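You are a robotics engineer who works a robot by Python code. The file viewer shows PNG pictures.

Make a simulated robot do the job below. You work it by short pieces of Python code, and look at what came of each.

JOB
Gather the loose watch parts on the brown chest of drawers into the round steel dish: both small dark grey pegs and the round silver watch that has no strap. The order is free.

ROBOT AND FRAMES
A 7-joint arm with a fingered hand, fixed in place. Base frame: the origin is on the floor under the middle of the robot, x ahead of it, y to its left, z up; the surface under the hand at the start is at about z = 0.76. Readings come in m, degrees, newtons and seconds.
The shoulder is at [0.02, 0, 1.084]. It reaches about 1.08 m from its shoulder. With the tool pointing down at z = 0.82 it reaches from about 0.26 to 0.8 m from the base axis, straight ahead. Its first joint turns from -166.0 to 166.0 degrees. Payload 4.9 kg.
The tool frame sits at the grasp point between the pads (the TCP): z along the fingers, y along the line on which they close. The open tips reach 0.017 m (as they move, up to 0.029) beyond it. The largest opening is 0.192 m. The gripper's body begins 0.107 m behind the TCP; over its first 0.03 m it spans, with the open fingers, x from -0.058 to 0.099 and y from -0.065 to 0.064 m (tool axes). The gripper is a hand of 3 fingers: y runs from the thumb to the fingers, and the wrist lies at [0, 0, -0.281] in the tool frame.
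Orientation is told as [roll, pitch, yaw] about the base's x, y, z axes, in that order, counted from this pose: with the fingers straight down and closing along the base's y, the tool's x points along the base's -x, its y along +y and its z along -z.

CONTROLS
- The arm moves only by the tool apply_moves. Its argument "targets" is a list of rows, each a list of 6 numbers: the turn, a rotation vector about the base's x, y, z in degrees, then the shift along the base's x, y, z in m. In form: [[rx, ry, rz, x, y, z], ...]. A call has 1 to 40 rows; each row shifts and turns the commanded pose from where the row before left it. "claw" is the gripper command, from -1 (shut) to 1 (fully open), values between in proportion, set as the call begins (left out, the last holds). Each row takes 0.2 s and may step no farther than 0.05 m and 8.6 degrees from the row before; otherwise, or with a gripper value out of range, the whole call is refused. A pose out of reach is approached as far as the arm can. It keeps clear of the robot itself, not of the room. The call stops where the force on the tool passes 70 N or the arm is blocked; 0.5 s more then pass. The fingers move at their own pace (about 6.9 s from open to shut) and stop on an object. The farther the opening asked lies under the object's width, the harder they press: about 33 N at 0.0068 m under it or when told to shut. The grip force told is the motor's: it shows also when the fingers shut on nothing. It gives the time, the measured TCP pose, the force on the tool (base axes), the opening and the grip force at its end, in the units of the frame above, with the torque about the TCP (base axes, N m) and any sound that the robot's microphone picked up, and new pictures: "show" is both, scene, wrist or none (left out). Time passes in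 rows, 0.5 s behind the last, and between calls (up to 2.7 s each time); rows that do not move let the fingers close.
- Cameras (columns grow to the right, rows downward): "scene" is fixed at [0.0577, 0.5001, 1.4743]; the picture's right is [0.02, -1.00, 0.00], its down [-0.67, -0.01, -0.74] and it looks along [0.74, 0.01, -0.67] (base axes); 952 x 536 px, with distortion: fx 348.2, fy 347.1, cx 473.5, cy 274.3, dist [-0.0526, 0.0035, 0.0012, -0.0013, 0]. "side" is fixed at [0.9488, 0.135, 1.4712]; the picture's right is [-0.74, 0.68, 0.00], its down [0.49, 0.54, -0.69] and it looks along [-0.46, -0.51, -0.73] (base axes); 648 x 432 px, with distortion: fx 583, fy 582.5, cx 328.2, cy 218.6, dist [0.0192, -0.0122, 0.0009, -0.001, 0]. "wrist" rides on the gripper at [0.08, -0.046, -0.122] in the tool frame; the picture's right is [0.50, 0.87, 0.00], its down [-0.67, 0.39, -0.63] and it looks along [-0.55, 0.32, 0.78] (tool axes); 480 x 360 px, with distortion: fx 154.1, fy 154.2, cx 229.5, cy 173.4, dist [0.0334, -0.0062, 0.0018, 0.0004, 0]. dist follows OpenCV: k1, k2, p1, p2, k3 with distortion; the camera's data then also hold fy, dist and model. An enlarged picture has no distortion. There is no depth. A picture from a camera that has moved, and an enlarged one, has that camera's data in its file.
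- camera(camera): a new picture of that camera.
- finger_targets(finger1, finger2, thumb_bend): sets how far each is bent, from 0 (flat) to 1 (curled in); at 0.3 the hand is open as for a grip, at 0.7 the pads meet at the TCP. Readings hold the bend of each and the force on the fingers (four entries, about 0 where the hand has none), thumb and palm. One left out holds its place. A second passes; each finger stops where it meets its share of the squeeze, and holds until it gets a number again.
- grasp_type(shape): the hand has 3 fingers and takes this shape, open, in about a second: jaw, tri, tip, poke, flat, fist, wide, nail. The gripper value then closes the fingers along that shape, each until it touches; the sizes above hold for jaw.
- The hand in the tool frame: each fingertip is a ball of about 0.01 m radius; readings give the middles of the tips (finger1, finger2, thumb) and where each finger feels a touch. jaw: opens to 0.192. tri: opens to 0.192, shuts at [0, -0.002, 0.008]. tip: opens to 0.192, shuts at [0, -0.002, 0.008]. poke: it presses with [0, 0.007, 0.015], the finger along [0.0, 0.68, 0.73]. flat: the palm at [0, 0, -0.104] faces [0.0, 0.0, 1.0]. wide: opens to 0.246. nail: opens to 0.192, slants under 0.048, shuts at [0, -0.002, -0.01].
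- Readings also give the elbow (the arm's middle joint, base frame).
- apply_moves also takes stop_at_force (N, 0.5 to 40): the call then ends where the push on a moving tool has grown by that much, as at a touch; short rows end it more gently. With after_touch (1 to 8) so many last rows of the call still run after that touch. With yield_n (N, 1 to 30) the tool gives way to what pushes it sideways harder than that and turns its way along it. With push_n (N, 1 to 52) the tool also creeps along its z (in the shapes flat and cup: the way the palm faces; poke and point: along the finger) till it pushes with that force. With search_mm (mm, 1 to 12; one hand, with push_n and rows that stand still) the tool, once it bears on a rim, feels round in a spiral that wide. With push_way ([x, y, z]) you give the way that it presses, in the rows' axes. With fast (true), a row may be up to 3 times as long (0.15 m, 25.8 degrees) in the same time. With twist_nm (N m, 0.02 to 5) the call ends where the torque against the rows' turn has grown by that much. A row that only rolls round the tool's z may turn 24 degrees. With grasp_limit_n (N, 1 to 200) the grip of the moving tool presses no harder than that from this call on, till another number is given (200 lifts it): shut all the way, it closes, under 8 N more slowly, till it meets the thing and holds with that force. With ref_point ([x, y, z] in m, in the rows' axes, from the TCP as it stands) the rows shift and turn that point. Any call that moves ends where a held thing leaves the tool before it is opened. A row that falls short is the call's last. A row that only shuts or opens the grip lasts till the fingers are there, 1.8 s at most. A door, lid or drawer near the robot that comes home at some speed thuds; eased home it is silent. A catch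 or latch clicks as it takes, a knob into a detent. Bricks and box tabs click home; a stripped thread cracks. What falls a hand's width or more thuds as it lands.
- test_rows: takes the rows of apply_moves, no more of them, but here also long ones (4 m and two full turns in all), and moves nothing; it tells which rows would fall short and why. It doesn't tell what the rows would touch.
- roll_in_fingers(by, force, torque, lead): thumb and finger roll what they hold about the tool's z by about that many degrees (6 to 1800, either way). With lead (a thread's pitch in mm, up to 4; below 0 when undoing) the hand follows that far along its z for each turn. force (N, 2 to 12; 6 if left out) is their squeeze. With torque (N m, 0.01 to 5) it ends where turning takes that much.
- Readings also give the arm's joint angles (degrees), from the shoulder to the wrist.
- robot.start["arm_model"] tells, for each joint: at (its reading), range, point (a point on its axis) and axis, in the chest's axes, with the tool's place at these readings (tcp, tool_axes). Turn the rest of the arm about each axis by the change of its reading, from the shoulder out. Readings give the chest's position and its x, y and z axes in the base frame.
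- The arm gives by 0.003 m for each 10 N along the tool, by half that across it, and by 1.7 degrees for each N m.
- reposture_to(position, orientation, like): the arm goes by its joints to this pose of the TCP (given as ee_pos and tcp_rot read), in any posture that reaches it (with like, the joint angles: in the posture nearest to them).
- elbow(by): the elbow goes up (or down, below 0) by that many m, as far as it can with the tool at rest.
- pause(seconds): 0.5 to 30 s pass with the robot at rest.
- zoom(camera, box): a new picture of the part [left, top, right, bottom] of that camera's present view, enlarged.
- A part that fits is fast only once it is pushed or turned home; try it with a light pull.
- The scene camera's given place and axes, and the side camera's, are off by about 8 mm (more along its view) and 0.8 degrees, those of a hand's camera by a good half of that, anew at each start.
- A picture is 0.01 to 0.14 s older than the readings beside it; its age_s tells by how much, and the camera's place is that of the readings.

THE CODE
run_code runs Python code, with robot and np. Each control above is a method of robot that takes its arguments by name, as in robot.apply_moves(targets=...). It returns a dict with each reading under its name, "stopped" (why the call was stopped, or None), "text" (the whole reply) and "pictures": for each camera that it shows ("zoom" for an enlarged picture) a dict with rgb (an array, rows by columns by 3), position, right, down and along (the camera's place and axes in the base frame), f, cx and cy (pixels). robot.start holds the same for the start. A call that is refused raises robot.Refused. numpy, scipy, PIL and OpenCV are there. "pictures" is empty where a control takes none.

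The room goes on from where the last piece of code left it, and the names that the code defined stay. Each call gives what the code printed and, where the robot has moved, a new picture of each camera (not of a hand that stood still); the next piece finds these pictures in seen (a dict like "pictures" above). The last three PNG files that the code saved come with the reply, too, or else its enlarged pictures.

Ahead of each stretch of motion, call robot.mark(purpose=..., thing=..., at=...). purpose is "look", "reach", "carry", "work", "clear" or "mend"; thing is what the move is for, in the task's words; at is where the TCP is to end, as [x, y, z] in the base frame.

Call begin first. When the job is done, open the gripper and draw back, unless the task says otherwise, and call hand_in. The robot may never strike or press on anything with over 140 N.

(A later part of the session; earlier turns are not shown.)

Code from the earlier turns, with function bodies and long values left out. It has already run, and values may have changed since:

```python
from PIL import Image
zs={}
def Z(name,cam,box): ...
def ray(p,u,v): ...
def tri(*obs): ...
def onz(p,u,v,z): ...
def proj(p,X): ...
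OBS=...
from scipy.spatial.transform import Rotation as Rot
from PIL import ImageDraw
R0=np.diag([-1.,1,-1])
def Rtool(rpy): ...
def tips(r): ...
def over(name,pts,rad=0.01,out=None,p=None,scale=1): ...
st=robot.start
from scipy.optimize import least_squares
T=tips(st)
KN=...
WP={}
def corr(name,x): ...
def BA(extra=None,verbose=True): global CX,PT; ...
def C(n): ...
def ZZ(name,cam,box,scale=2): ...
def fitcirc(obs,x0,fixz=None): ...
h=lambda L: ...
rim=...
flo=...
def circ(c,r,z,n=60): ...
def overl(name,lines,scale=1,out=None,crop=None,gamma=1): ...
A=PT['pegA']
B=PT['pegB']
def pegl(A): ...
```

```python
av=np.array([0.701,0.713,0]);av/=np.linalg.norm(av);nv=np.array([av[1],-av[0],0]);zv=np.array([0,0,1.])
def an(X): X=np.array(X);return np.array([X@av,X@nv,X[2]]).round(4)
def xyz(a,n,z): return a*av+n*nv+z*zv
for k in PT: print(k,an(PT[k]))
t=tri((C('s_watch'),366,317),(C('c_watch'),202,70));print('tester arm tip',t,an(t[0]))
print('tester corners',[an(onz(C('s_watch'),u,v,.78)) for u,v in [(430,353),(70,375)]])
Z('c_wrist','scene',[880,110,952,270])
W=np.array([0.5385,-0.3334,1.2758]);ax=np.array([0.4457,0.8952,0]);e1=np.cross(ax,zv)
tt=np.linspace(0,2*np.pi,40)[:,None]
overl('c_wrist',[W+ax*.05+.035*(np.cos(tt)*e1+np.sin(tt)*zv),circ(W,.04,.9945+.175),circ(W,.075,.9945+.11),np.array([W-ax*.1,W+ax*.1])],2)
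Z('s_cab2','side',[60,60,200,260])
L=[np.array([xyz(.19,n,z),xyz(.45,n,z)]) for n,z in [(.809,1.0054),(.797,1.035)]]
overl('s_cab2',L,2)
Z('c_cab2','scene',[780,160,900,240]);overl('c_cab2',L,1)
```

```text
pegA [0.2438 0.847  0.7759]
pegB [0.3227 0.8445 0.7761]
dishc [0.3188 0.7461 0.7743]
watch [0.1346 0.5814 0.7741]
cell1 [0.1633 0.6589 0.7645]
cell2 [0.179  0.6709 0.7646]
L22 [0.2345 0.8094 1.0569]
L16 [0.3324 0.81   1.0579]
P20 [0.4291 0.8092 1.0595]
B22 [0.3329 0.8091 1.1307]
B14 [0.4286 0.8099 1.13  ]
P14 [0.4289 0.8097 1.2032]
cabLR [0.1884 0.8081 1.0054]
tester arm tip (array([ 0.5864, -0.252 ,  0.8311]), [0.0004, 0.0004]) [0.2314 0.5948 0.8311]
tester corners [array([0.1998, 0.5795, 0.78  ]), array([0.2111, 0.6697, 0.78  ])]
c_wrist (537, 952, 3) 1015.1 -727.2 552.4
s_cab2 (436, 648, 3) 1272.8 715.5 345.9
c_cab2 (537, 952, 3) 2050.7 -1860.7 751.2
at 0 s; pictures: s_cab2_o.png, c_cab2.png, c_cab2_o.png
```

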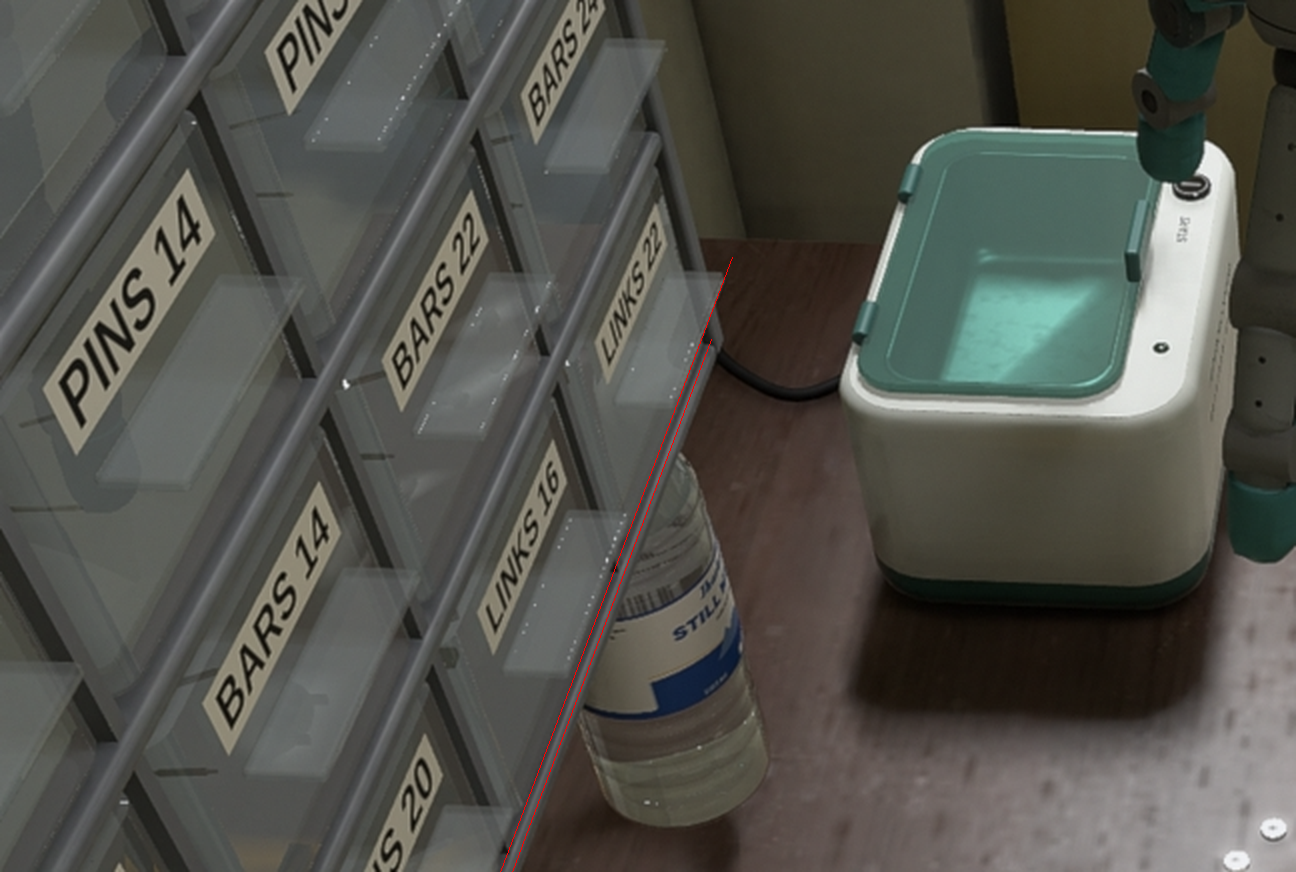

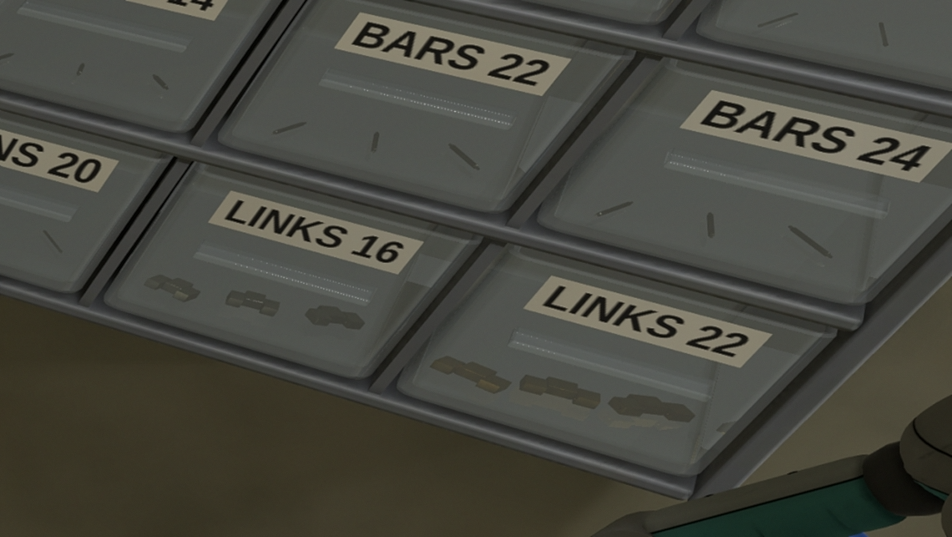

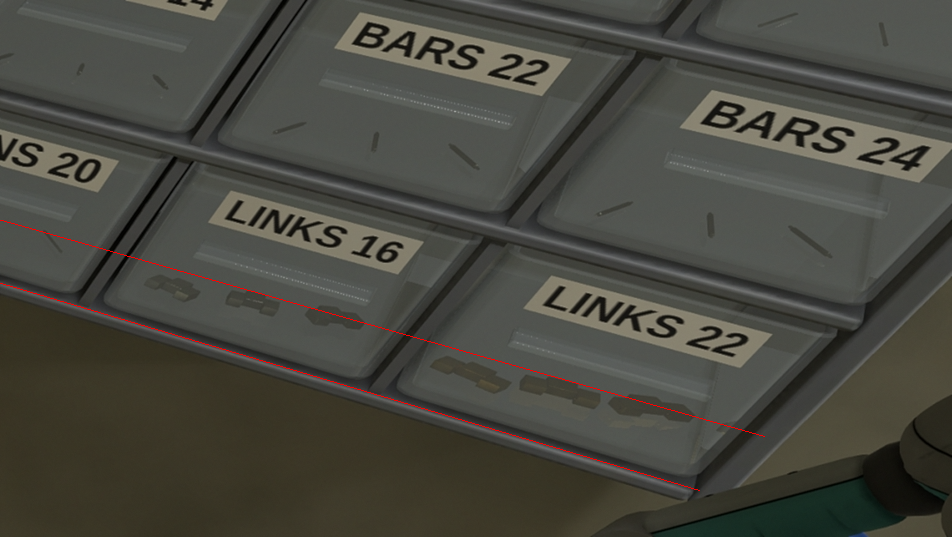

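View /workdir/runs/start0/c_wrist_o.png

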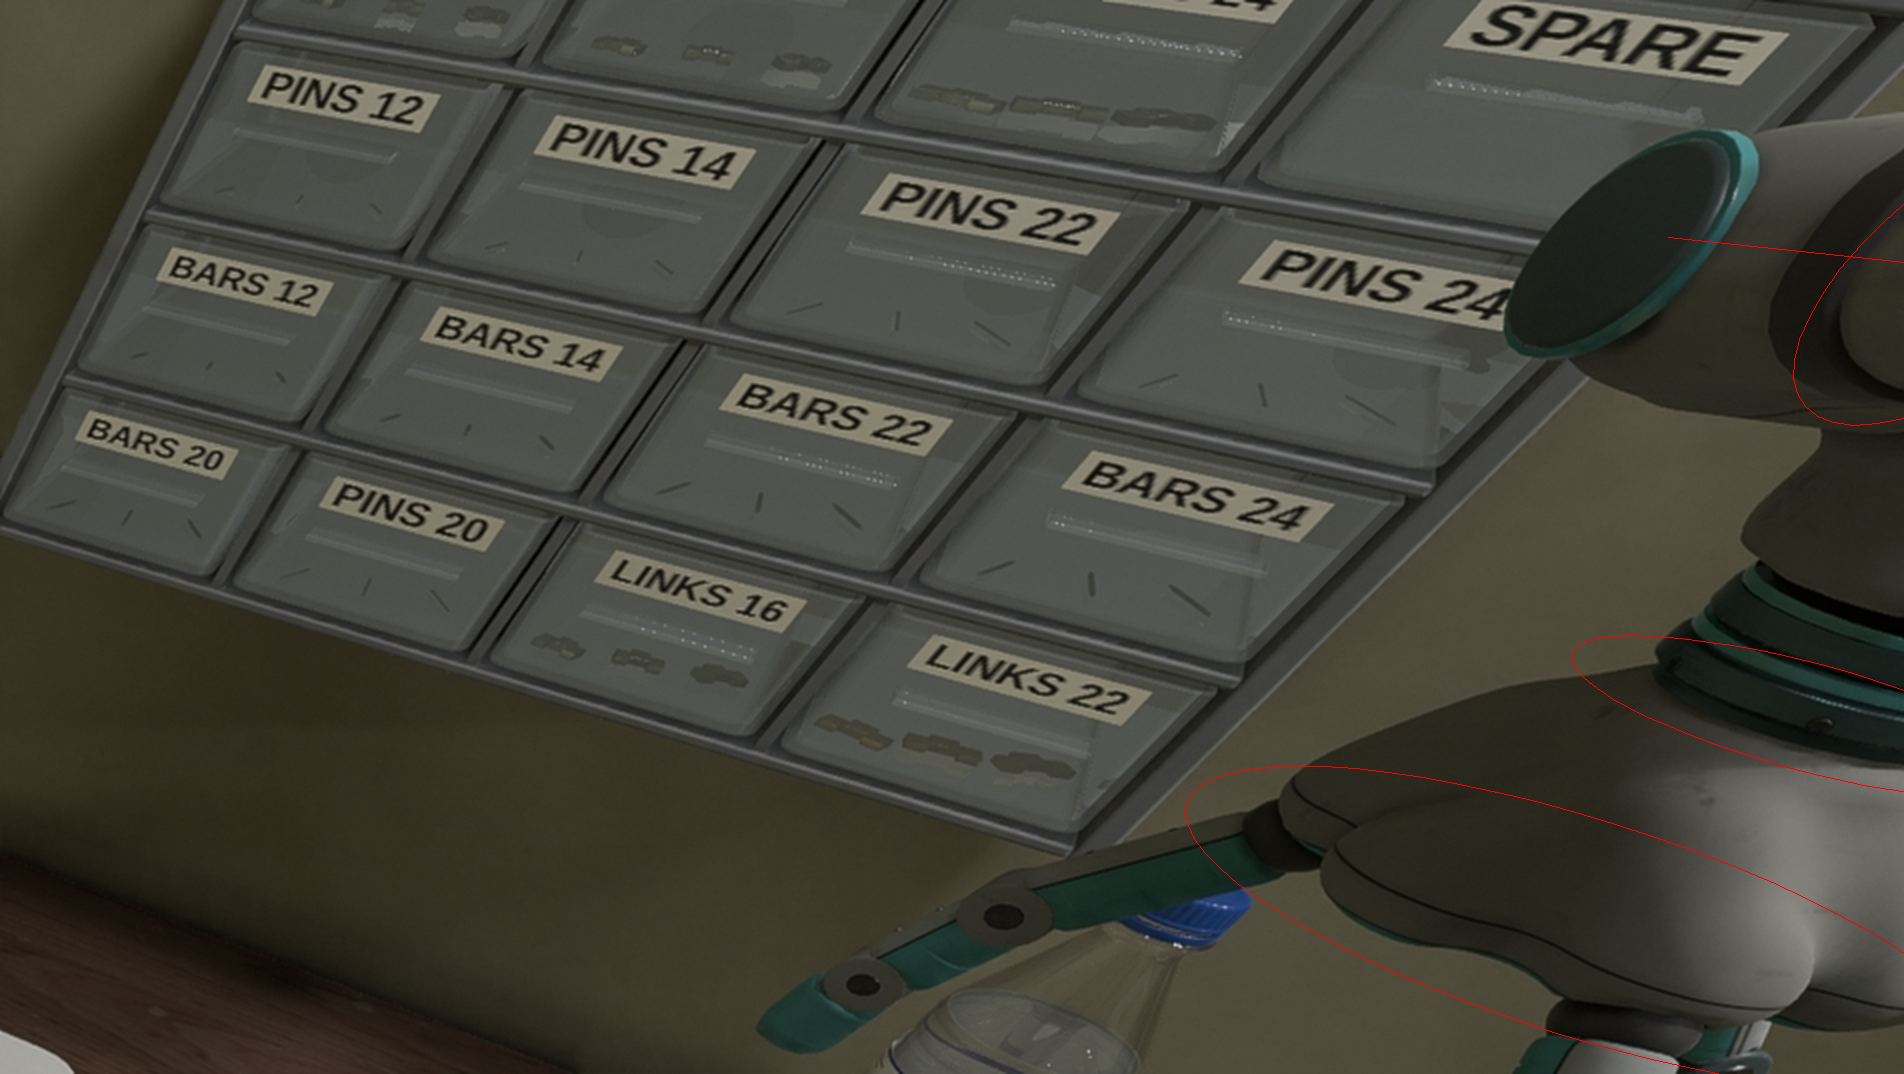

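```python
for o in [((C('s_cab2'),677/2,401/2),(C('c_cab2'),509,346)),((C('s_cab2'),627/2,511/2),(C('c_cab2'),367,301))]:
    t=tri(*o);print(t,an(t[0]))
AM=st['arm_model'];CH=np.array(st['chest position'])
def fk(q):
    R=np.eye(3);t=np.zeros(3);pts=[];axs=[]
    for i in range(7):
        p=np.array(AM['point'][i]);a=np.array(AM['axis'][i]);a=a/np.linalg.norm(a)
        pts.append(R@p+t+CH);axs.append(R@a)
        Ri=Rot.from_rotvec(a*np.radians(q[i]-AM['at'][i])).as_matrix()
        t=t+R@(p-Ri@p);R=R@Ri
    return R@np.array(AM['tcp'])+t+CH,R@np.array(AM['tool_axes']).T,np.array(pts),np.array(axs)
RG=np.array(AM['range'])
def ik(P,R,q0=None):
    q0=np.array(AM['at'] if q0 is None else q0,float)
    def res(q):
        p,r,_,_=fk(q);return np.concatenate([(p-P)*1000,Rot.from_matrix(r@R.T).as_rotvec()*300,(q-q0)*1e-3])
    s=least_squares(res,q0,bounds=(RG[:,0],RG[:,1]));return s.x,np.linalg.norm(s.fun[:6])
def ori(tilt,yaw=-75,az=None):
    # fingers point down and towards azimuth az by tilt degrees
    az=yaw+30 if az is None else az
    d=np.array([np.cos(np.radians(az)),np.sin(np.radians(az)),0])
    return Rot.from_rotvec(np.cross(-zv,d)*np.radians(tilt)).as_matrix()@Rtool([0,0,yaw])
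for nm,P in [('A',PT['pegA']+[0,0,.008]),('B',PT['pegB']+[0,0,.008]),('dish',PT['dishc']+[0,0,.03])]:
  for tl in [0,10,20,24,28]:
    q,e=ik(P,ori(tl));_,_,pts,axs=fk(q);print(nm,tl,q.round(0),round(e,1),an(pts[5]),an(axs[5]),an(pts[4]))
```

```text
(array([ 0.7498, -0.3674,  1.0439]), [0.0008, 0.0008]) [0.2637 0.7922 1.0439]
(array([ 0.7809, -0.3382,  1.045 ]), [0.0007, 0.0007]) [0.3063 0.794  1.045 ]
A 0 [ 24.  92. -12.  18.  -1.  76. -39.] 52.5 [0.2255 0.7775 1.064 ] [ 0.9365 -0.3503 -0.0134] [0.1903 0.4871 1.0981]
A 10 [ 23.  92. -12.  18.  -4.  70. -37.] 18.2 [0.2375 0.7744 1.059 ] [ 0.9256 -0.3716 -0.072 ] [0.1976 0.4846 1.0936]
A 20 [ 22.  72.   2.  37. -10.  51. -32.] 0.0 [0.2446 0.7508 1.0481] [ 0.8877 -0.4317 -0.1598] [0.2035 0.474  1.1398]
A 24 [ 22.  65.   8.  43. -14.  42. -28.] 0.0 [0.2448 0.7326 1.0407] [ 0.8542 -0.4738 -0.2141] [0.2033 0.4632 1.1523]
A 28 [ 21.  59.  14.  47. -19.  35. -23.] 0.0 [0.2449 0.715  1.0321] [ 0.8028 -0.525  -0.2827] [0.2022 0.452  1.1576]
B 0 [ 19.  92. -12.  18.  -1.  74. -34.] 68.5 [0.291  0.7563 1.0632] [ 0.9022 -0.4309 -0.0177] [0.2307 0.47   1.0975]
B 10 [ 18.  92. -12.  19.  -5.  68. -32.] 35.4 [0.3058 0.7509 1.0574] [ 0.885  -0.4564 -0.092 ] [0.2397 0.4661 1.0921]
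B 20 [ 17.  93. -12.  20. -11.  62. -28.] 3.0 [0.3219 0.7446 1.0477] [ 0.856  -0.4846 -0.18  ] [0.2491 0.4616 1.0841]
B 24 [ 16.  77.   0.  33. -15.  50. -24.] 0.0 [0.3237 0.7301 1.0409] [ 0.8112 -0.533  -0.2403] [0.2515 0.4561 1.1209]
B 28 [ 16.  69.   8.  39. -20.  42. -18.] 0.0 [0.3238 0.7125 1.0323] [ 0.7517 -0.5809 -0.3122] [0.2508 0.4459 1.1338]
dish 0 [ 17.  90. -12.  18.  -0.  85. -32.] 0.4 [0.3187 0.7456 1.0854] [ 8.866e-01 -4.625e-01 -1.000e-04] [0.2473 0.4611 1.1121]
dish 10 [ 15.  61.   6.  47.  -6.  58. -27.] 0.0 [0.3193 0.6972 1.0811] [ 0.8478 -0.522  -0.0933] [0.2488 0.4326 1.1894]
dish 20 [ 14.  49.  16.  58. -16.  41. -18.] 0.0 [0.3197 0.6499 1.0684] [ 0.7497 -0.6211 -0.2283] [0.2466 0.4007 1.2072]
dish 24 [ 13.  44.  22.  60. -22.  36. -12.] 0.0 [0.3198 0.6317 1.0611] [ 0.6777 -0.6708 -0.3012] [0.2441 0.3877 1.2075]
dish 28 [ 12.  37.  32.  58. -29.  31.  -5.] 0.0 [0.32   0.6141 1.0525] [ 0.5816 -0.7172 -0.3839] [0.2396 0.3735 1.2022]
at 0 s; pictures: none, as the robot has not moved
```

```python
from scipy.spatial.transform import Slerp
from scipy.special import comb
last=st
def pose(): return np.array(last['ee_pos'],float),Rtool(last['tcp_rot'])
def rows_to(P1,R1=None,n=10,via=(),start=None,rot_span=(0,1)):
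    P0,Ra=start or pose(); R1=Ra if R1 is None else R1
    cp=np.array([P0,*via,P1]);m=len(cp)-1
    t=np.linspace(0,1,n+1);s=0.25*t+0.75*(3*t**2-2*t**3)
    Ps=sum(comb(m,i)*(s**i*(1-s)**(m-i))[:,None]*cp[i] for i in range(m+1))
    rv=Rot.from_matrix(R1@Ra.T).as_rotvec(degrees=True)
    tr=np.clip((t-rot_span[0])/(rot_span[1]-rot_span[0]),0,1);sr=0.25*tr+0.75*(3*tr**2-2*tr**3)
    return np.hstack([np.diff(sr)[:,None]*rv,np.diff(Ps,axis=0)]).round(6).tolist()
def claw(w): return float(2*w/0.192-1)
LOG=[]
def go(rows,**k):
    global last
    last=robot.apply_moves(targets=rows,**k);LOG.append(last);print(last['text']);print('tips',[an(t) for t in tips(last)]);return last
WC=np.array([0.5096,-0.3109,0.768]);ZT=0.7615
P=np.array([WC[0],WC[1],0.825])
rows=rows_to(P,ori(0,-75),24,via=[P+[0,0,.09]],rot_span=(0,.85))
print(robot.test_rows(targets=rows)['text'])
robot.mark(purpose='reach',thing='round silver watch',at=[WC[0],WC[1],0.789])
go(rows,claw=claw(0.054))
```

```text
every row is in reach
fingertips at the last pose, as now bent (base frame): [[0.536, -0.21, 0.817], [0.584, -0.386, 0.817], [0.407, -0.339, 0.817]]
time_s: 5.2
ee_pos: [0.5085, -0.3134, 0.8251]
tcp_rot: [-0.4, 0.0, -74.6]
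ft_force: [-0.9, 0.6, 0.1]
wrist_torque: [-0.02, -0.05, 0.0]
width: 0.0544
grasp_force: 0.0
shape: jaw
bend: [0.59, 0.59, 0.58]
finger forces: [0.0, 0.1, 0.0, 0.1, 0.1, 0.0]
fingertips: [[0.0319, 0.0183, 0.0076], [-0.0323, 0.0189, 0.0083], [0.0001, -0.0368, 0.0071]]
joint angles: [25.7, 25.0, 19.3, 86.3, -0.3, 49.7, -40.9]
elbow: [0.2269, -0.0987, 1.3507]
joints allow a turn about the tool's z of: [210.0, -130.0]
chest position: [0.0003, 0.0001, 1.0847]
chest axes: [[1.0, 0.0002, -0.0001], [-0.0002, 1.0, 0.0], [0.0001, 0.0, 1.0]]
tips [array([0.1648, 0.5639, 0.8174]), array([0.1331, 0.6197, 0.8167]), array([0.1012, 0.5638, 0.8183])]
at 5 s; pictures: scene, wrist, side
```

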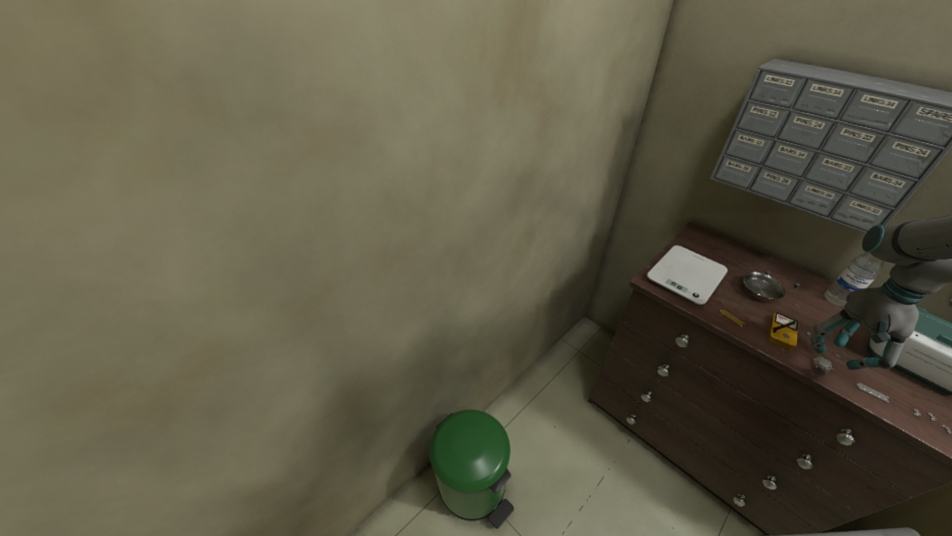

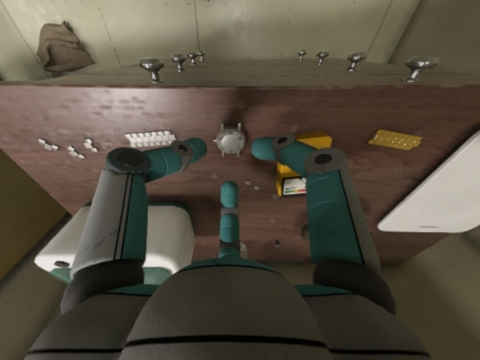

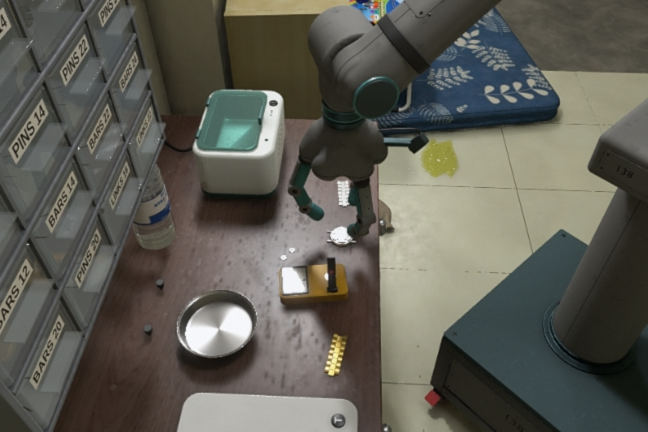

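```python
r1=last
ZZ('w1_watch','wrist',[170,110,300,210],2)
ZZ('s1_hand','side',[260,130,440,260],2)
Z('s1_wrist','side',[260,0,460,140])
_,_,pts,axs=fk(last['joint angles']);W=pts[5];ax=axs[5];e1=np.cross(ax,zv);print(fk(last['joint angles'])[0],W,ax)
ring=lambda s,r:W+ax*s+r*(np.cos(tt)*e1+np.sin(tt)*zv)
overl('s1_wrist',[ring(.108,.03),ring(0,.04),ring(-.04,.04),np.array([W-ax*.1,W+ax*.1])],2)
import os
for n in ['w1_watch','s1_hand']: over(n,tips(last),p=C(n),scale=2)
```

```text
w1_watch (358, 480, 3) 554.7 220.5 227.2
s1_hand (436, 648, 3) 1954.4 250.8 297.2
s1_wrist (436, 648, 3) 1818.4 224.7 681.4
[ 0.5087751  -0.31206588  0.82582167] [ 0.51052371 -0.3116      1.10691586] [ 0.43054704  0.90255938 -0.00397743]
at 5 s; pictures: s1_wrist_o.png, w1_watch_o.png, s1_hand_o.png
```

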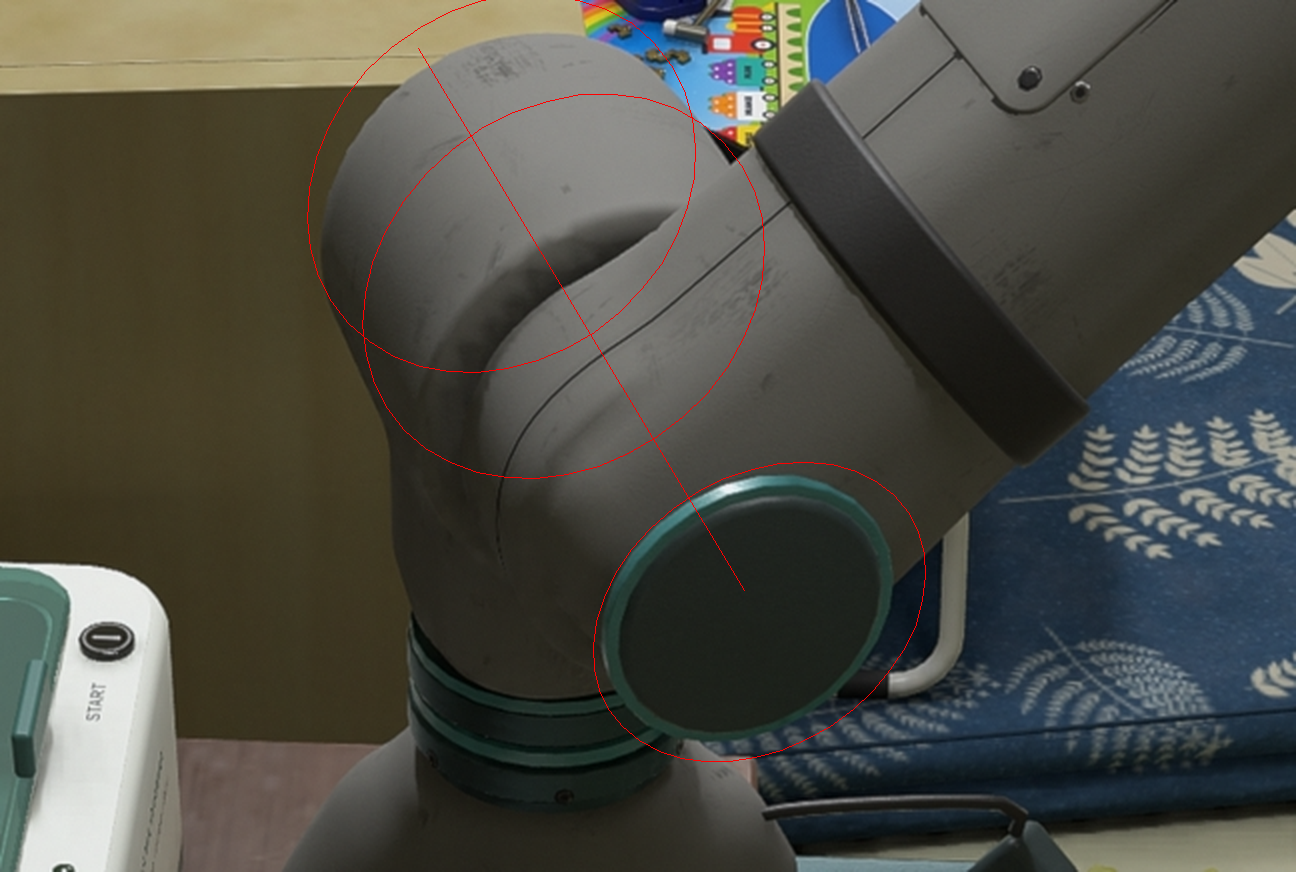

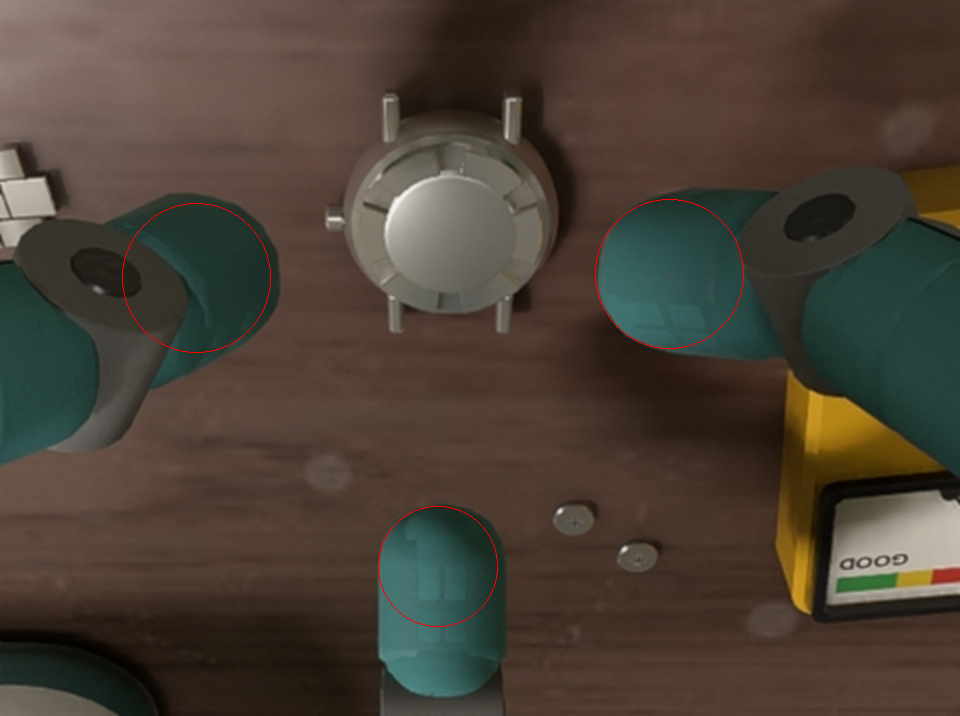

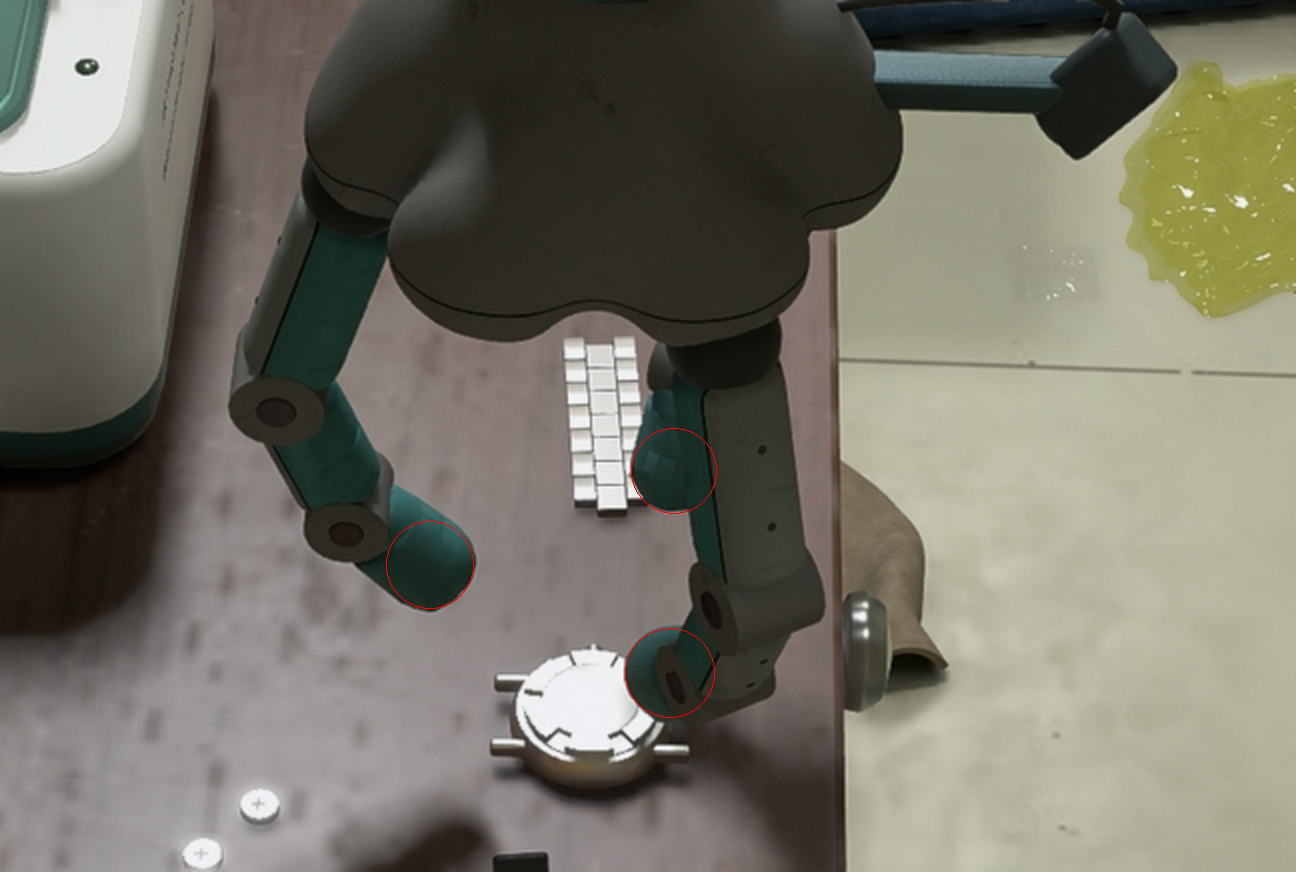

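```python
T=tips(r1)
KN+=[('s1_hand',431/2,563/2,T[1],2),('s1_hand',669/2,672/2,T[0],2.5),('w1_watch',670/2,271/2,T[0],2),('w1_watch',442/2,567/2,T[1],1.5),('w1_watch',202/2,272/2,T[2],2)]
OBS['watch'].append(('w1_watch',450/2,236/2));OBS['cell1'].append(('w1_watch',574/2,521/2));OBS['cell2'].append(('w1_watch',638/2,558/2))
OBS['lug1']=[('w_watch',203,120),('s_watch',343,162),('w1_watch',396/2,329/2)]
OBS['lug2']=[('w_watch',338,80),('s_watch',517,168),('w1_watch',390/2,98/2)]
OBS['lug3']=[('w_watch',218,182),('s_watch',339,220),('w1_watch',503/2,329/2)]
OBS['lug4']=[('w_watch',346,145),('s_watch',515,227),('w1_watch',513/2,98/2)]
BA()
print('lug centre',sum(PT['lug%d'%i] for i in (1,2,3,4))/4)
def fplane(name,u,v,r,ang):
    Rt=Rtool(r['tcp_rot']);P=np.array(r['ee_pos']);e=Rt@np.array([np.cos(np.radians(ang)),np.sin(np.radians(ang)),0]);nn=np.cross(e,Rt[:,2])
    o,d=ray(C(name),u,v);off=0.0105*np.sign((o-P)@nn)
    X=o+d*((P+off*nn-o)@nn)/(d@nn);return np.array([(X-P)@e,(X-P)@Rt[:,2]]).round(4)
print('now',[fplane('s1_hand',u/2,v/2,r1,150) for u,v in [(275,411),(345,533)]])
print('start f1',[fplane('s_hand',u/2,v/2,st,30) for u,v in [(888,368),(925,468)]])
print('start f2',[fplane('c_hand',u,v,st,150) for u,v in [(429,141),(346,179)]])
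print('now wrist',[fplane('w1_watch',u/2,v/2,r1,a) for u,v,a in [(820,217,30),(105,272,270)]])
```

```text
cost 12.893060021122333 138 69
[-1.7  1.7  5.7] [-0.13 -0.77  0.81]
[ 2.7 -2.6  3.5] [-0.16 -0.11 -0.53]
[ 0.3  0.4 -2.3] [ 0.15 -0.26  0.08]
pegA [ 0.7753 -0.4208  0.7747] [1.2 1.4 1.4] [[-0.2, -0.0], [0.2, -0.2], [0.5, -0.3]]
pegB [ 0.8288 -0.3626  0.7749] [1.3 1.4 1.5] [[-0.0, 0.1], [0.3, 0.5], [0.0, 0.6]]
dishc [ 0.7558 -0.2961  0.7733] [1.  1.1 1.3] [[0.0, -0.5], [-0.6, -0.1], [-0.3, -0.2]]
watch [ 0.5088 -0.312   0.7732] [0.4 0.5 1. ] [[0.4, -0.6], [-1.1, 0.2], [-0.3, 0.8], [-1.3, 0.2]]
cell1 [ 0.5842 -0.3462  0.7632] [0.6 0.7 1. ] [[0.3, 0.8], [0.4, -0.3], [0.3, -0.9], [0.1, 1.3]]
cell2 [ 0.6038 -0.3434  0.7632] [0.6 0.7 1. ] [[0.3, 1.1], [0.6, -0.2], [0.5, -1.0], [0.0, 1.8]]
L22 [ 0.7417 -0.4007  1.0565] [1.5 2.5 2. ] [[0.7, -0.6], [0.1, 0.6]]
L16 [ 0.8107 -0.3311  1.0576] [1.6 2.7 2.3] [[-0.3, 0.2], [-0.0, -0.2]]
P20 [ 0.8779 -0.2614  1.0592] [1.7 2.8 2.7] [[-0.4, 0.2], [-0.0, -0.2]]
B22 [ 0.8104 -0.33    1.1305] [1.7 2.8 2.1] [[0.4, -0.4], [0.1, 0.3]]
B14 [ 0.878  -0.2622  1.1299] [1.8 3.  2.5] [[0.4, -0.2], [0.0, 0.2]]
P14 [ 0.878  -0.2618  1.2033] [1.9 3.2 2.3] [[-0.7, 0.6], [-0.1, -0.4]]
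cabLR [ 0.7084 -0.4329  1.0048] [1.5 2.4 2. ] [[-1.2, 0.9], [-0.2, -1.1]]
lug1 [ 0.5185 -0.3356  0.7666] [0.4 0.6 1.1] [[0.1, -0.2], [-0.0, 0.0], [0.2, 0.2]]
lug2 [ 0.4854 -0.3025  0.7675] [0.4 0.5 1.2] [[-0.9, 0.9], [-0.5, -0.8], [-0.2, -1.9]]
lug3 [ 0.5333 -0.3207  0.7669] [0.5 0.6 1.1] [[-0.3, -0.7], [0.4, 0.1], [0.9, 0.5]]
lug4 [ 0.5003 -0.2878  0.7672] [0.4 0.5 1.1] [[-0.3, -0.0], [-0.8, -0.7], [0.7, -1.3]]
lug centre [ 0.50939008 -0.3116511   0.76705648]
now [array([ 0.0703, -0.0496]), array([ 0.056 , -0.0117])]
start f1 [array([ 0.0845, -0.058 ]), array([ 0.0989, -0.0209])]
start f2 [array([ 0.0846, -0.0565]), array([ 0.0994, -0.0187])]
now wrist [array([ 0.0554, -0.0122]), array([ 0.0479, -0.0172])]
at 5 s; pictures: none, as the robot has not moved
```

```python
for r,n in [(st,'w0'),(r1,'w1_watch')]:
    p=zs[n];Rt=Rtool(r['tcp_rot'])
    print(r['ee_pos'],r['tcp_rot'],r['joint angles'],fk(r['joint angles'])[0].round(4),Rot.from_matrix(fk(r['joint angles'])[1]@R0.T).as_euler('xyz',degrees=True).round(2))
    print(((p['position']-r['ee_pos'])@Rt).round(4),(p['right']@Rt).round(4),(p['along']@Rt).round(4))
print(seen['wrist']['position'],zs['w1_watch']['position'],zs['w_watch']['position'])
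c=robot.camera(camera='wrist');print(c['text'],c['pictures']['wrist']['position'])
```

```text
[0.5385, -0.3329, 0.9945] [0.1, 0.0, 0.0] [26.5, 23.2, 9.5, 77.0, 0.0, 70.2, -116.5] [ 0.5382 -0.3344  0.9962] [-0.05 -0.1   0.  ]
[ 0.0813 -0.0477 -0.1239] [5.015e-01 8.652e-01 8.000e-04] [-0.5461  0.3157  0.776 ]
[0.5085, -0.3134, 0.8251] [-0.4, 0.0, -74.6] [25.7, 25.0, 19.3, 86.3, -0.3, 49.7, -40.9] [ 0.5088 -0.3121  0.8258] [-3.70e-01  2.00e-02 -7.46e+01]
[ 0.081  -0.0457 -0.1224] [ 4.986e-01  8.668e-01 -8.000e-04] [-0.548   0.3158  0.7746]
[ 0.4437 -0.2472  0.9478] [ 0.4437 -0.2472  0.9478] [ 0.4572 -0.3808  1.1183]
taken [ 0.4437 -0.2472  0.9478]
at 5 s; pictures: none, as the robot has not moved
```

```python
CT=np.array([0.0804,-0.0463,-0.1223])
CR=np.stack([[.5,.866,0],np.cross([-.547,.3158,.7753],[.5,.866,0]),[-.547,.3158,.7753]],1)
def est(r,wp=None):
    p1,Ra,_,_=fk(r['joint angles']);Rs=[Ra,Rtool(r['tcp_rot'])];Ps=[p1,p1,np.array(r['ee_pos'])]
    if wp is not None:
        Rc=np.stack([wp['right'],wp['down'],wp['along']],1)@CR.T;Rs+=[Rc];Ps+=[wp['position']-Rc@CT]*2
    return np.mean(Ps,0),Rot.from_matrix(Rs).mean().as_matrix()
def pose(): return est(last,robot.camera(camera='wrist')['pictures']['wrist'])
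def tips2(r,wp=None):
    P,R=est(r,wp);return P+np.array(r['fingertips'])@R.T
T0=tips2(st,zs['w0']);T1=tips2(r1,zs['w1_watch'])
idx=[T0[0],T0[1],T0[2],T0[0],T0[1],T0[0],T0[1],T0[2],T1[1],T1[0],T1[0],T1[1],T1[2]]
KN=[(k[0],k[1],k[2],X,k[4]) for k,X in zip(KN,idx)]
BA(verbose=False);WC=(sum(PT['lug%d'%i] for i in (1,2,3,4))/4+PT['watch'])/2
print(WC,PT['cell1'],PT['pegA'],PT['pegB'],PT['dishc'],pose()[0])
def go(rows,**k):
    global last
    last=robot.apply_moves(targets=rows,**k);LOG.append(last)
    print('\n'.join(l for l in last['text'].split('\n') if not l.startswith(('chest','elbow','joints allow'))));P,R=pose();print('est',P.round(4),an(P),'tips',[an(P+R@t).tolist() for t in last['fingertips']]);return last
P=np.array([WC[0],WC[1],0.7775])
robot.mark(purpose='reach',thing='round silver watch',at=P.tolist())
go(rows_to(P,ori(0,-75),11,via=[P+[0,0,.025]]),stop_at_force=2.5)
```

```text
cost 14.436776106197769 138 69
[-1.4  0.8  0.1] [ 0.06 -0.94  1.  ]
[ 1.8 -7.1 -0.5] [-0.43 -0.05 -0.54]
[ 1.3 -0.2 -3.3] [-0.06 -0.41  0.08]
[ 0.5092876  -0.31144601  0.77040889] [ 0.5846869  -0.34595691  0.76347947] [ 0.77640619 -0.42109932  0.77517309] [ 0.83021769 -0.36274759  0.77569559] [ 0.75686092 -0.2960152   0.77411036] [ 0.50877797 -0.31262347  0.82545932]
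time_s: 8.2
ee_pos: [0.5097, -0.3093, 0.7795]
tcp_rot: [0.2, 0.0, -75.3]
ft_force: [-0.5, 0.4, 0.2]
wrist_torque: [0.0, 0.0, 0.02]
width: 0.0546
grasp_force: 0.1
shape: jaw
bend: [0.59, 0.59, 0.58]
finger forces: [0.7, 0.6, 0.0, 0.0, 0.0, 0.0]
fingertips: [[0.0319, 0.0183, 0.0076], [-0.0323, 0.0189, 0.0083], [0.0001, -0.0368, 0.0071]]
touch: [[0.0319, 0.0153, 0.0189], [-0.0324, 0.015, 0.0188], -]
joint angles: [25.6, 28.1, 21.3, 85.6, 0.1, 44.7, -40.3]
stopped in row 11: the force on the tool changed by as much as was asked; the commanded pose now lies on the row's line, as far along as the tool got
est [ 0.5097 -0.3101  0.7803] [0.1362 0.5809 0.7803] tips [[0.1683, 0.5629, 0.7728], [0.1359, 0.6184, 0.7721], [0.1047, 0.562, 0.7731]]
at 8 s; pictures: scene, wrist, side
```

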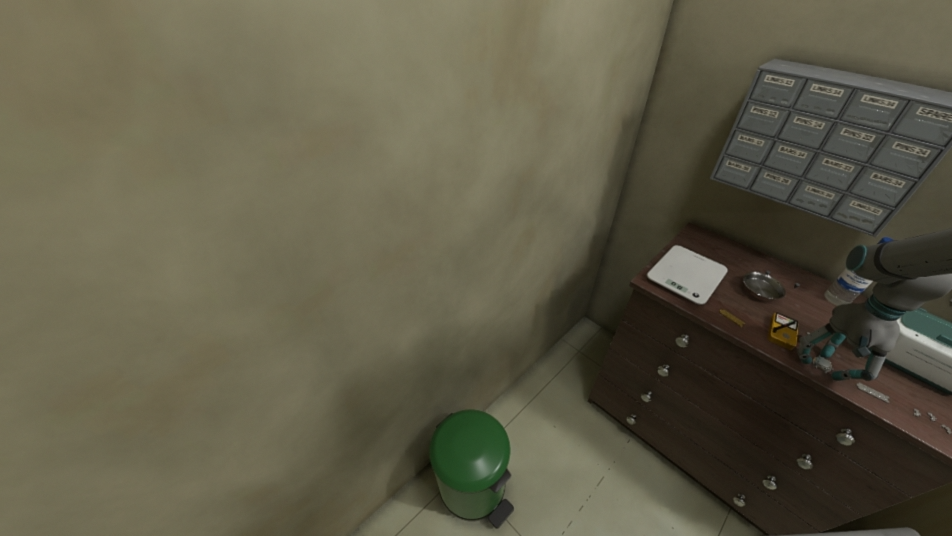

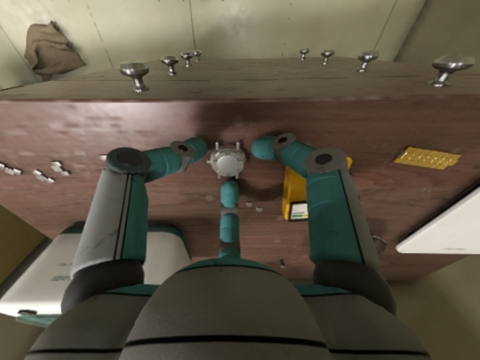

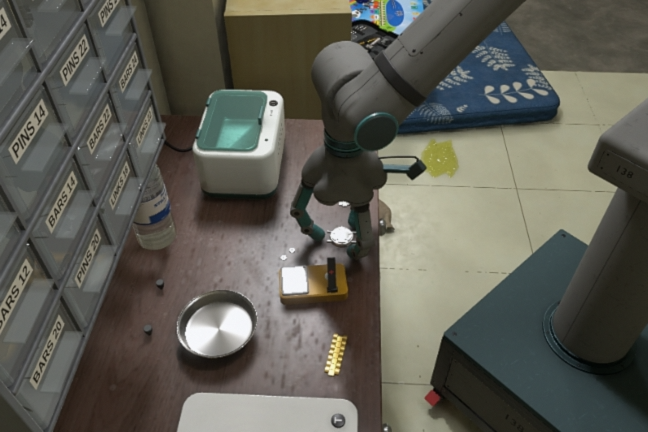

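```python
r2=last
ZZ('w2_watch','wrist',[180,125,280,200],2)
ZZ('c2_watch','scene',[790,340,870,390],1)
```

```text
w2_watch (358, 480, 3) 737.6 237.6 231.2
c2_watch (537, 952, 3) 3305.6 -3156.6 -654.2
at 8 s; pictures: w2_watch.png, c2_watch.png
```

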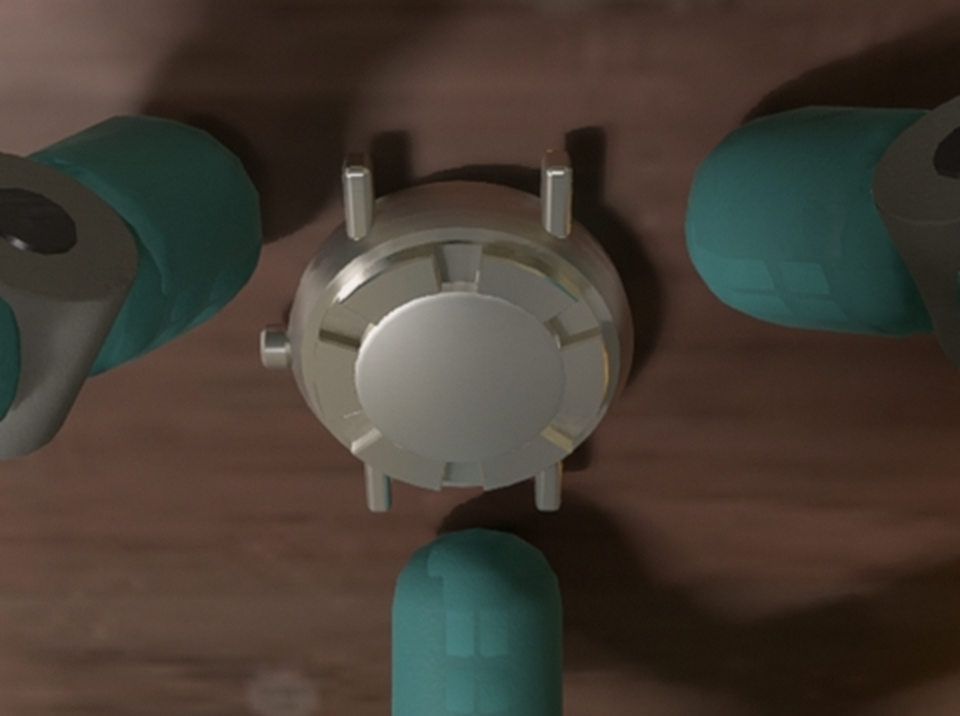

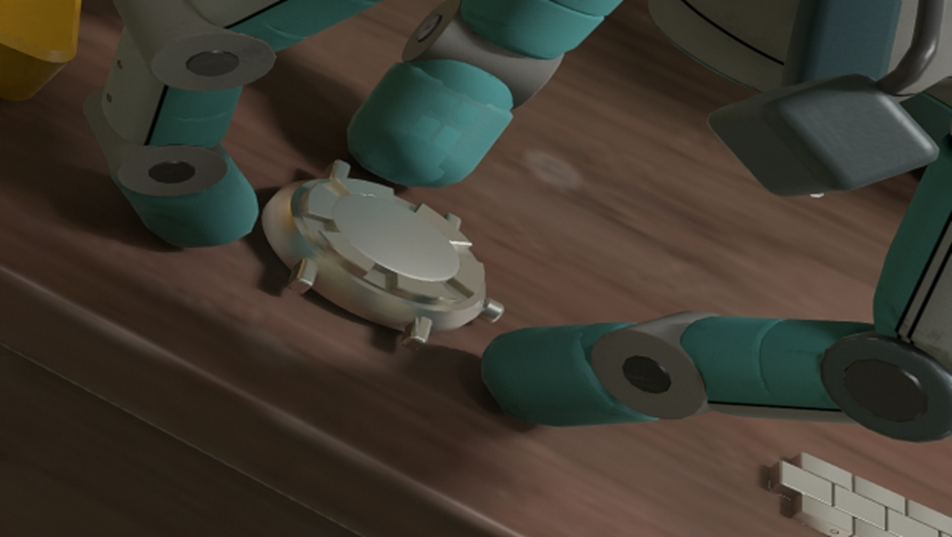

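```python
d=-av*0.0007
robot.mark(purpose='reach',thing='round silver watch',at=[WC[0],WC[1],0.780])
go([[0,0,0,*d]]*2+[[0]*6]*4,claw=-1,grasp_limit_n=9)
ZZ('w3_watch','wrist',[180,125,280,200],2);
```

```text
time_s: 10.6
ee_pos: [0.5083, -0.3112, 0.7799]
tcp_rot: [0.2, 0.0, -75.3]
ft_force: [-1.4, -0.4, 0.9]
mean force: [0.02, 0.02, 1.46]
wrist_torque: [-0.02, 0.02, 0.01]
width: 0.034
grasp_force: 5.0
shape: jaw
bend: [0.64, 0.64, 0.63]
finger forces: [3.3, 3.5, 0.0, 0.0, 3.6, 0.0]
fingertips: [[0.0211, 0.0131, 0.0068], [-0.021, 0.0119, 0.0075], [-0.0001, -0.0251, 0.0064]]
touch: [[0.0164, 0.0095, 0.0111], [-0.0155, 0.009, 0.011], [0.001, -0.0191, 0.0104]]
joint angles: [25.7, 28.1, 21.3, 85.6, 0.0, 44.8, -40.5]
est [ 0.5086 -0.3117  0.7803] [0.1343 0.5812 0.7803] tips [[0.1563, 0.5698, 0.7735], [0.1338, 0.6053, 0.7728], [0.1126, 0.5685, 0.7738]]
w3_watch (358, 480, 3) 737.6 237.6 231.2
at 11 s; pictures: scene, wrist, side, w3_watch.png
```

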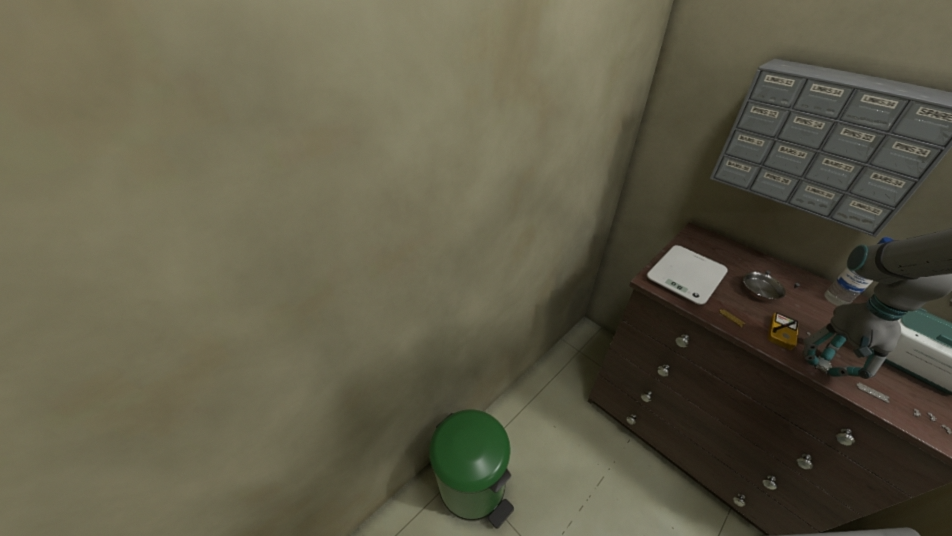

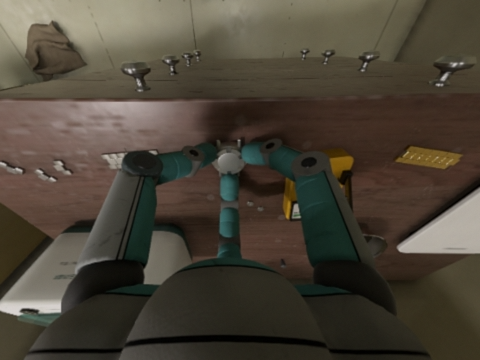

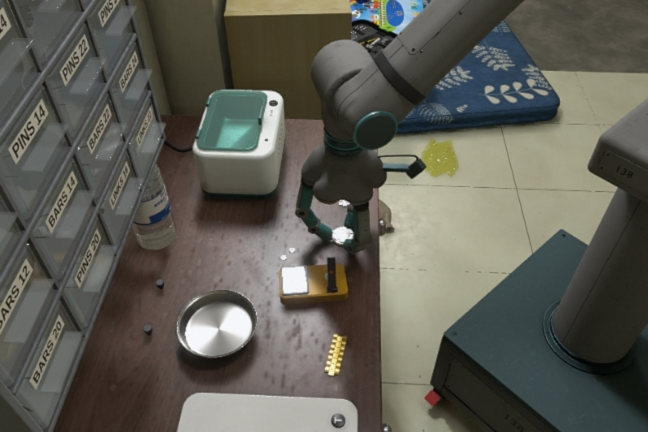

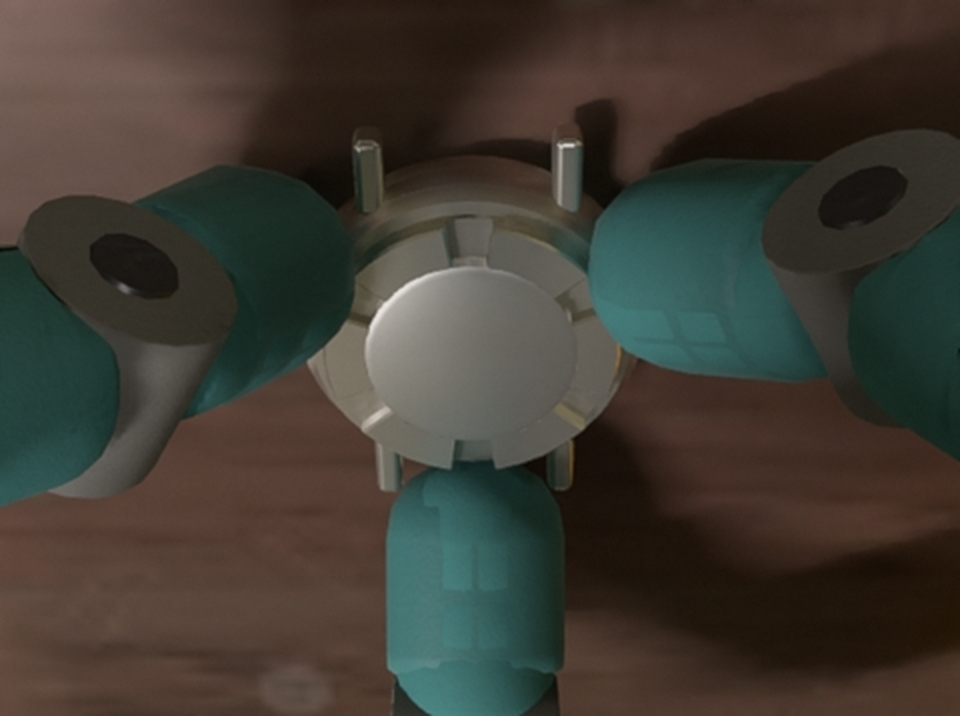

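```python
DC=np.array([0.7565,-0.2961,0.7743])
robot.mark(purpose='carry',thing='round silver watch',at=[DC[0],DC[1],0.794])
go([[0,0,0,0,0,z] for z in (.002,.004,.006,.006)])
ZZ('w4_watch','wrist',[180,125,280,200],2);ZZ('c4_watch','scene',[790,335,870,385],1);
```

```text
time_s: 11.6
ee_pos: [0.5082, -0.3114, 0.7982]
tcp_rot: [0.2, -0.1, -75.3]
ft_force: [0.3, -0.3, 0.7]
wrist_torque: [0.03, -0.03, 0.0]
width: 0.0256
grasp_force: 0.0
shape: jaw
bend: [0.67, 0.67, 0.64]
finger forces: [0.0, 0.0, 0.0, 0.1, 0.0, 0.0]
fingertips: [[0.0167, 0.01, 0.0055], [-0.0157, 0.0087, 0.0061], [0.0006, -0.022, 0.0074]]
joint angles: [25.7, 26.5, 20.7, 86.2, 0.0, 46.3, -40.5]
stopped in row 4: the held thing left the tool; the commanded pose is now the measured one
est [ 0.5085 -0.3108  0.7988] [0.1349 0.5804 0.7988] tips [[0.152, 0.5712, 0.7933], [0.1343, 0.5984, 0.7928], [0.1163, 0.5687, 0.7914]]
w4_watch (358, 480, 3) 737.6 237.6 231.2
c4_watch (537, 952, 3) 3317.0 -3167.7 -605.8
at 12 s; pictures: scene, wrist, side, w4_watch.png, c4_watch.png
```

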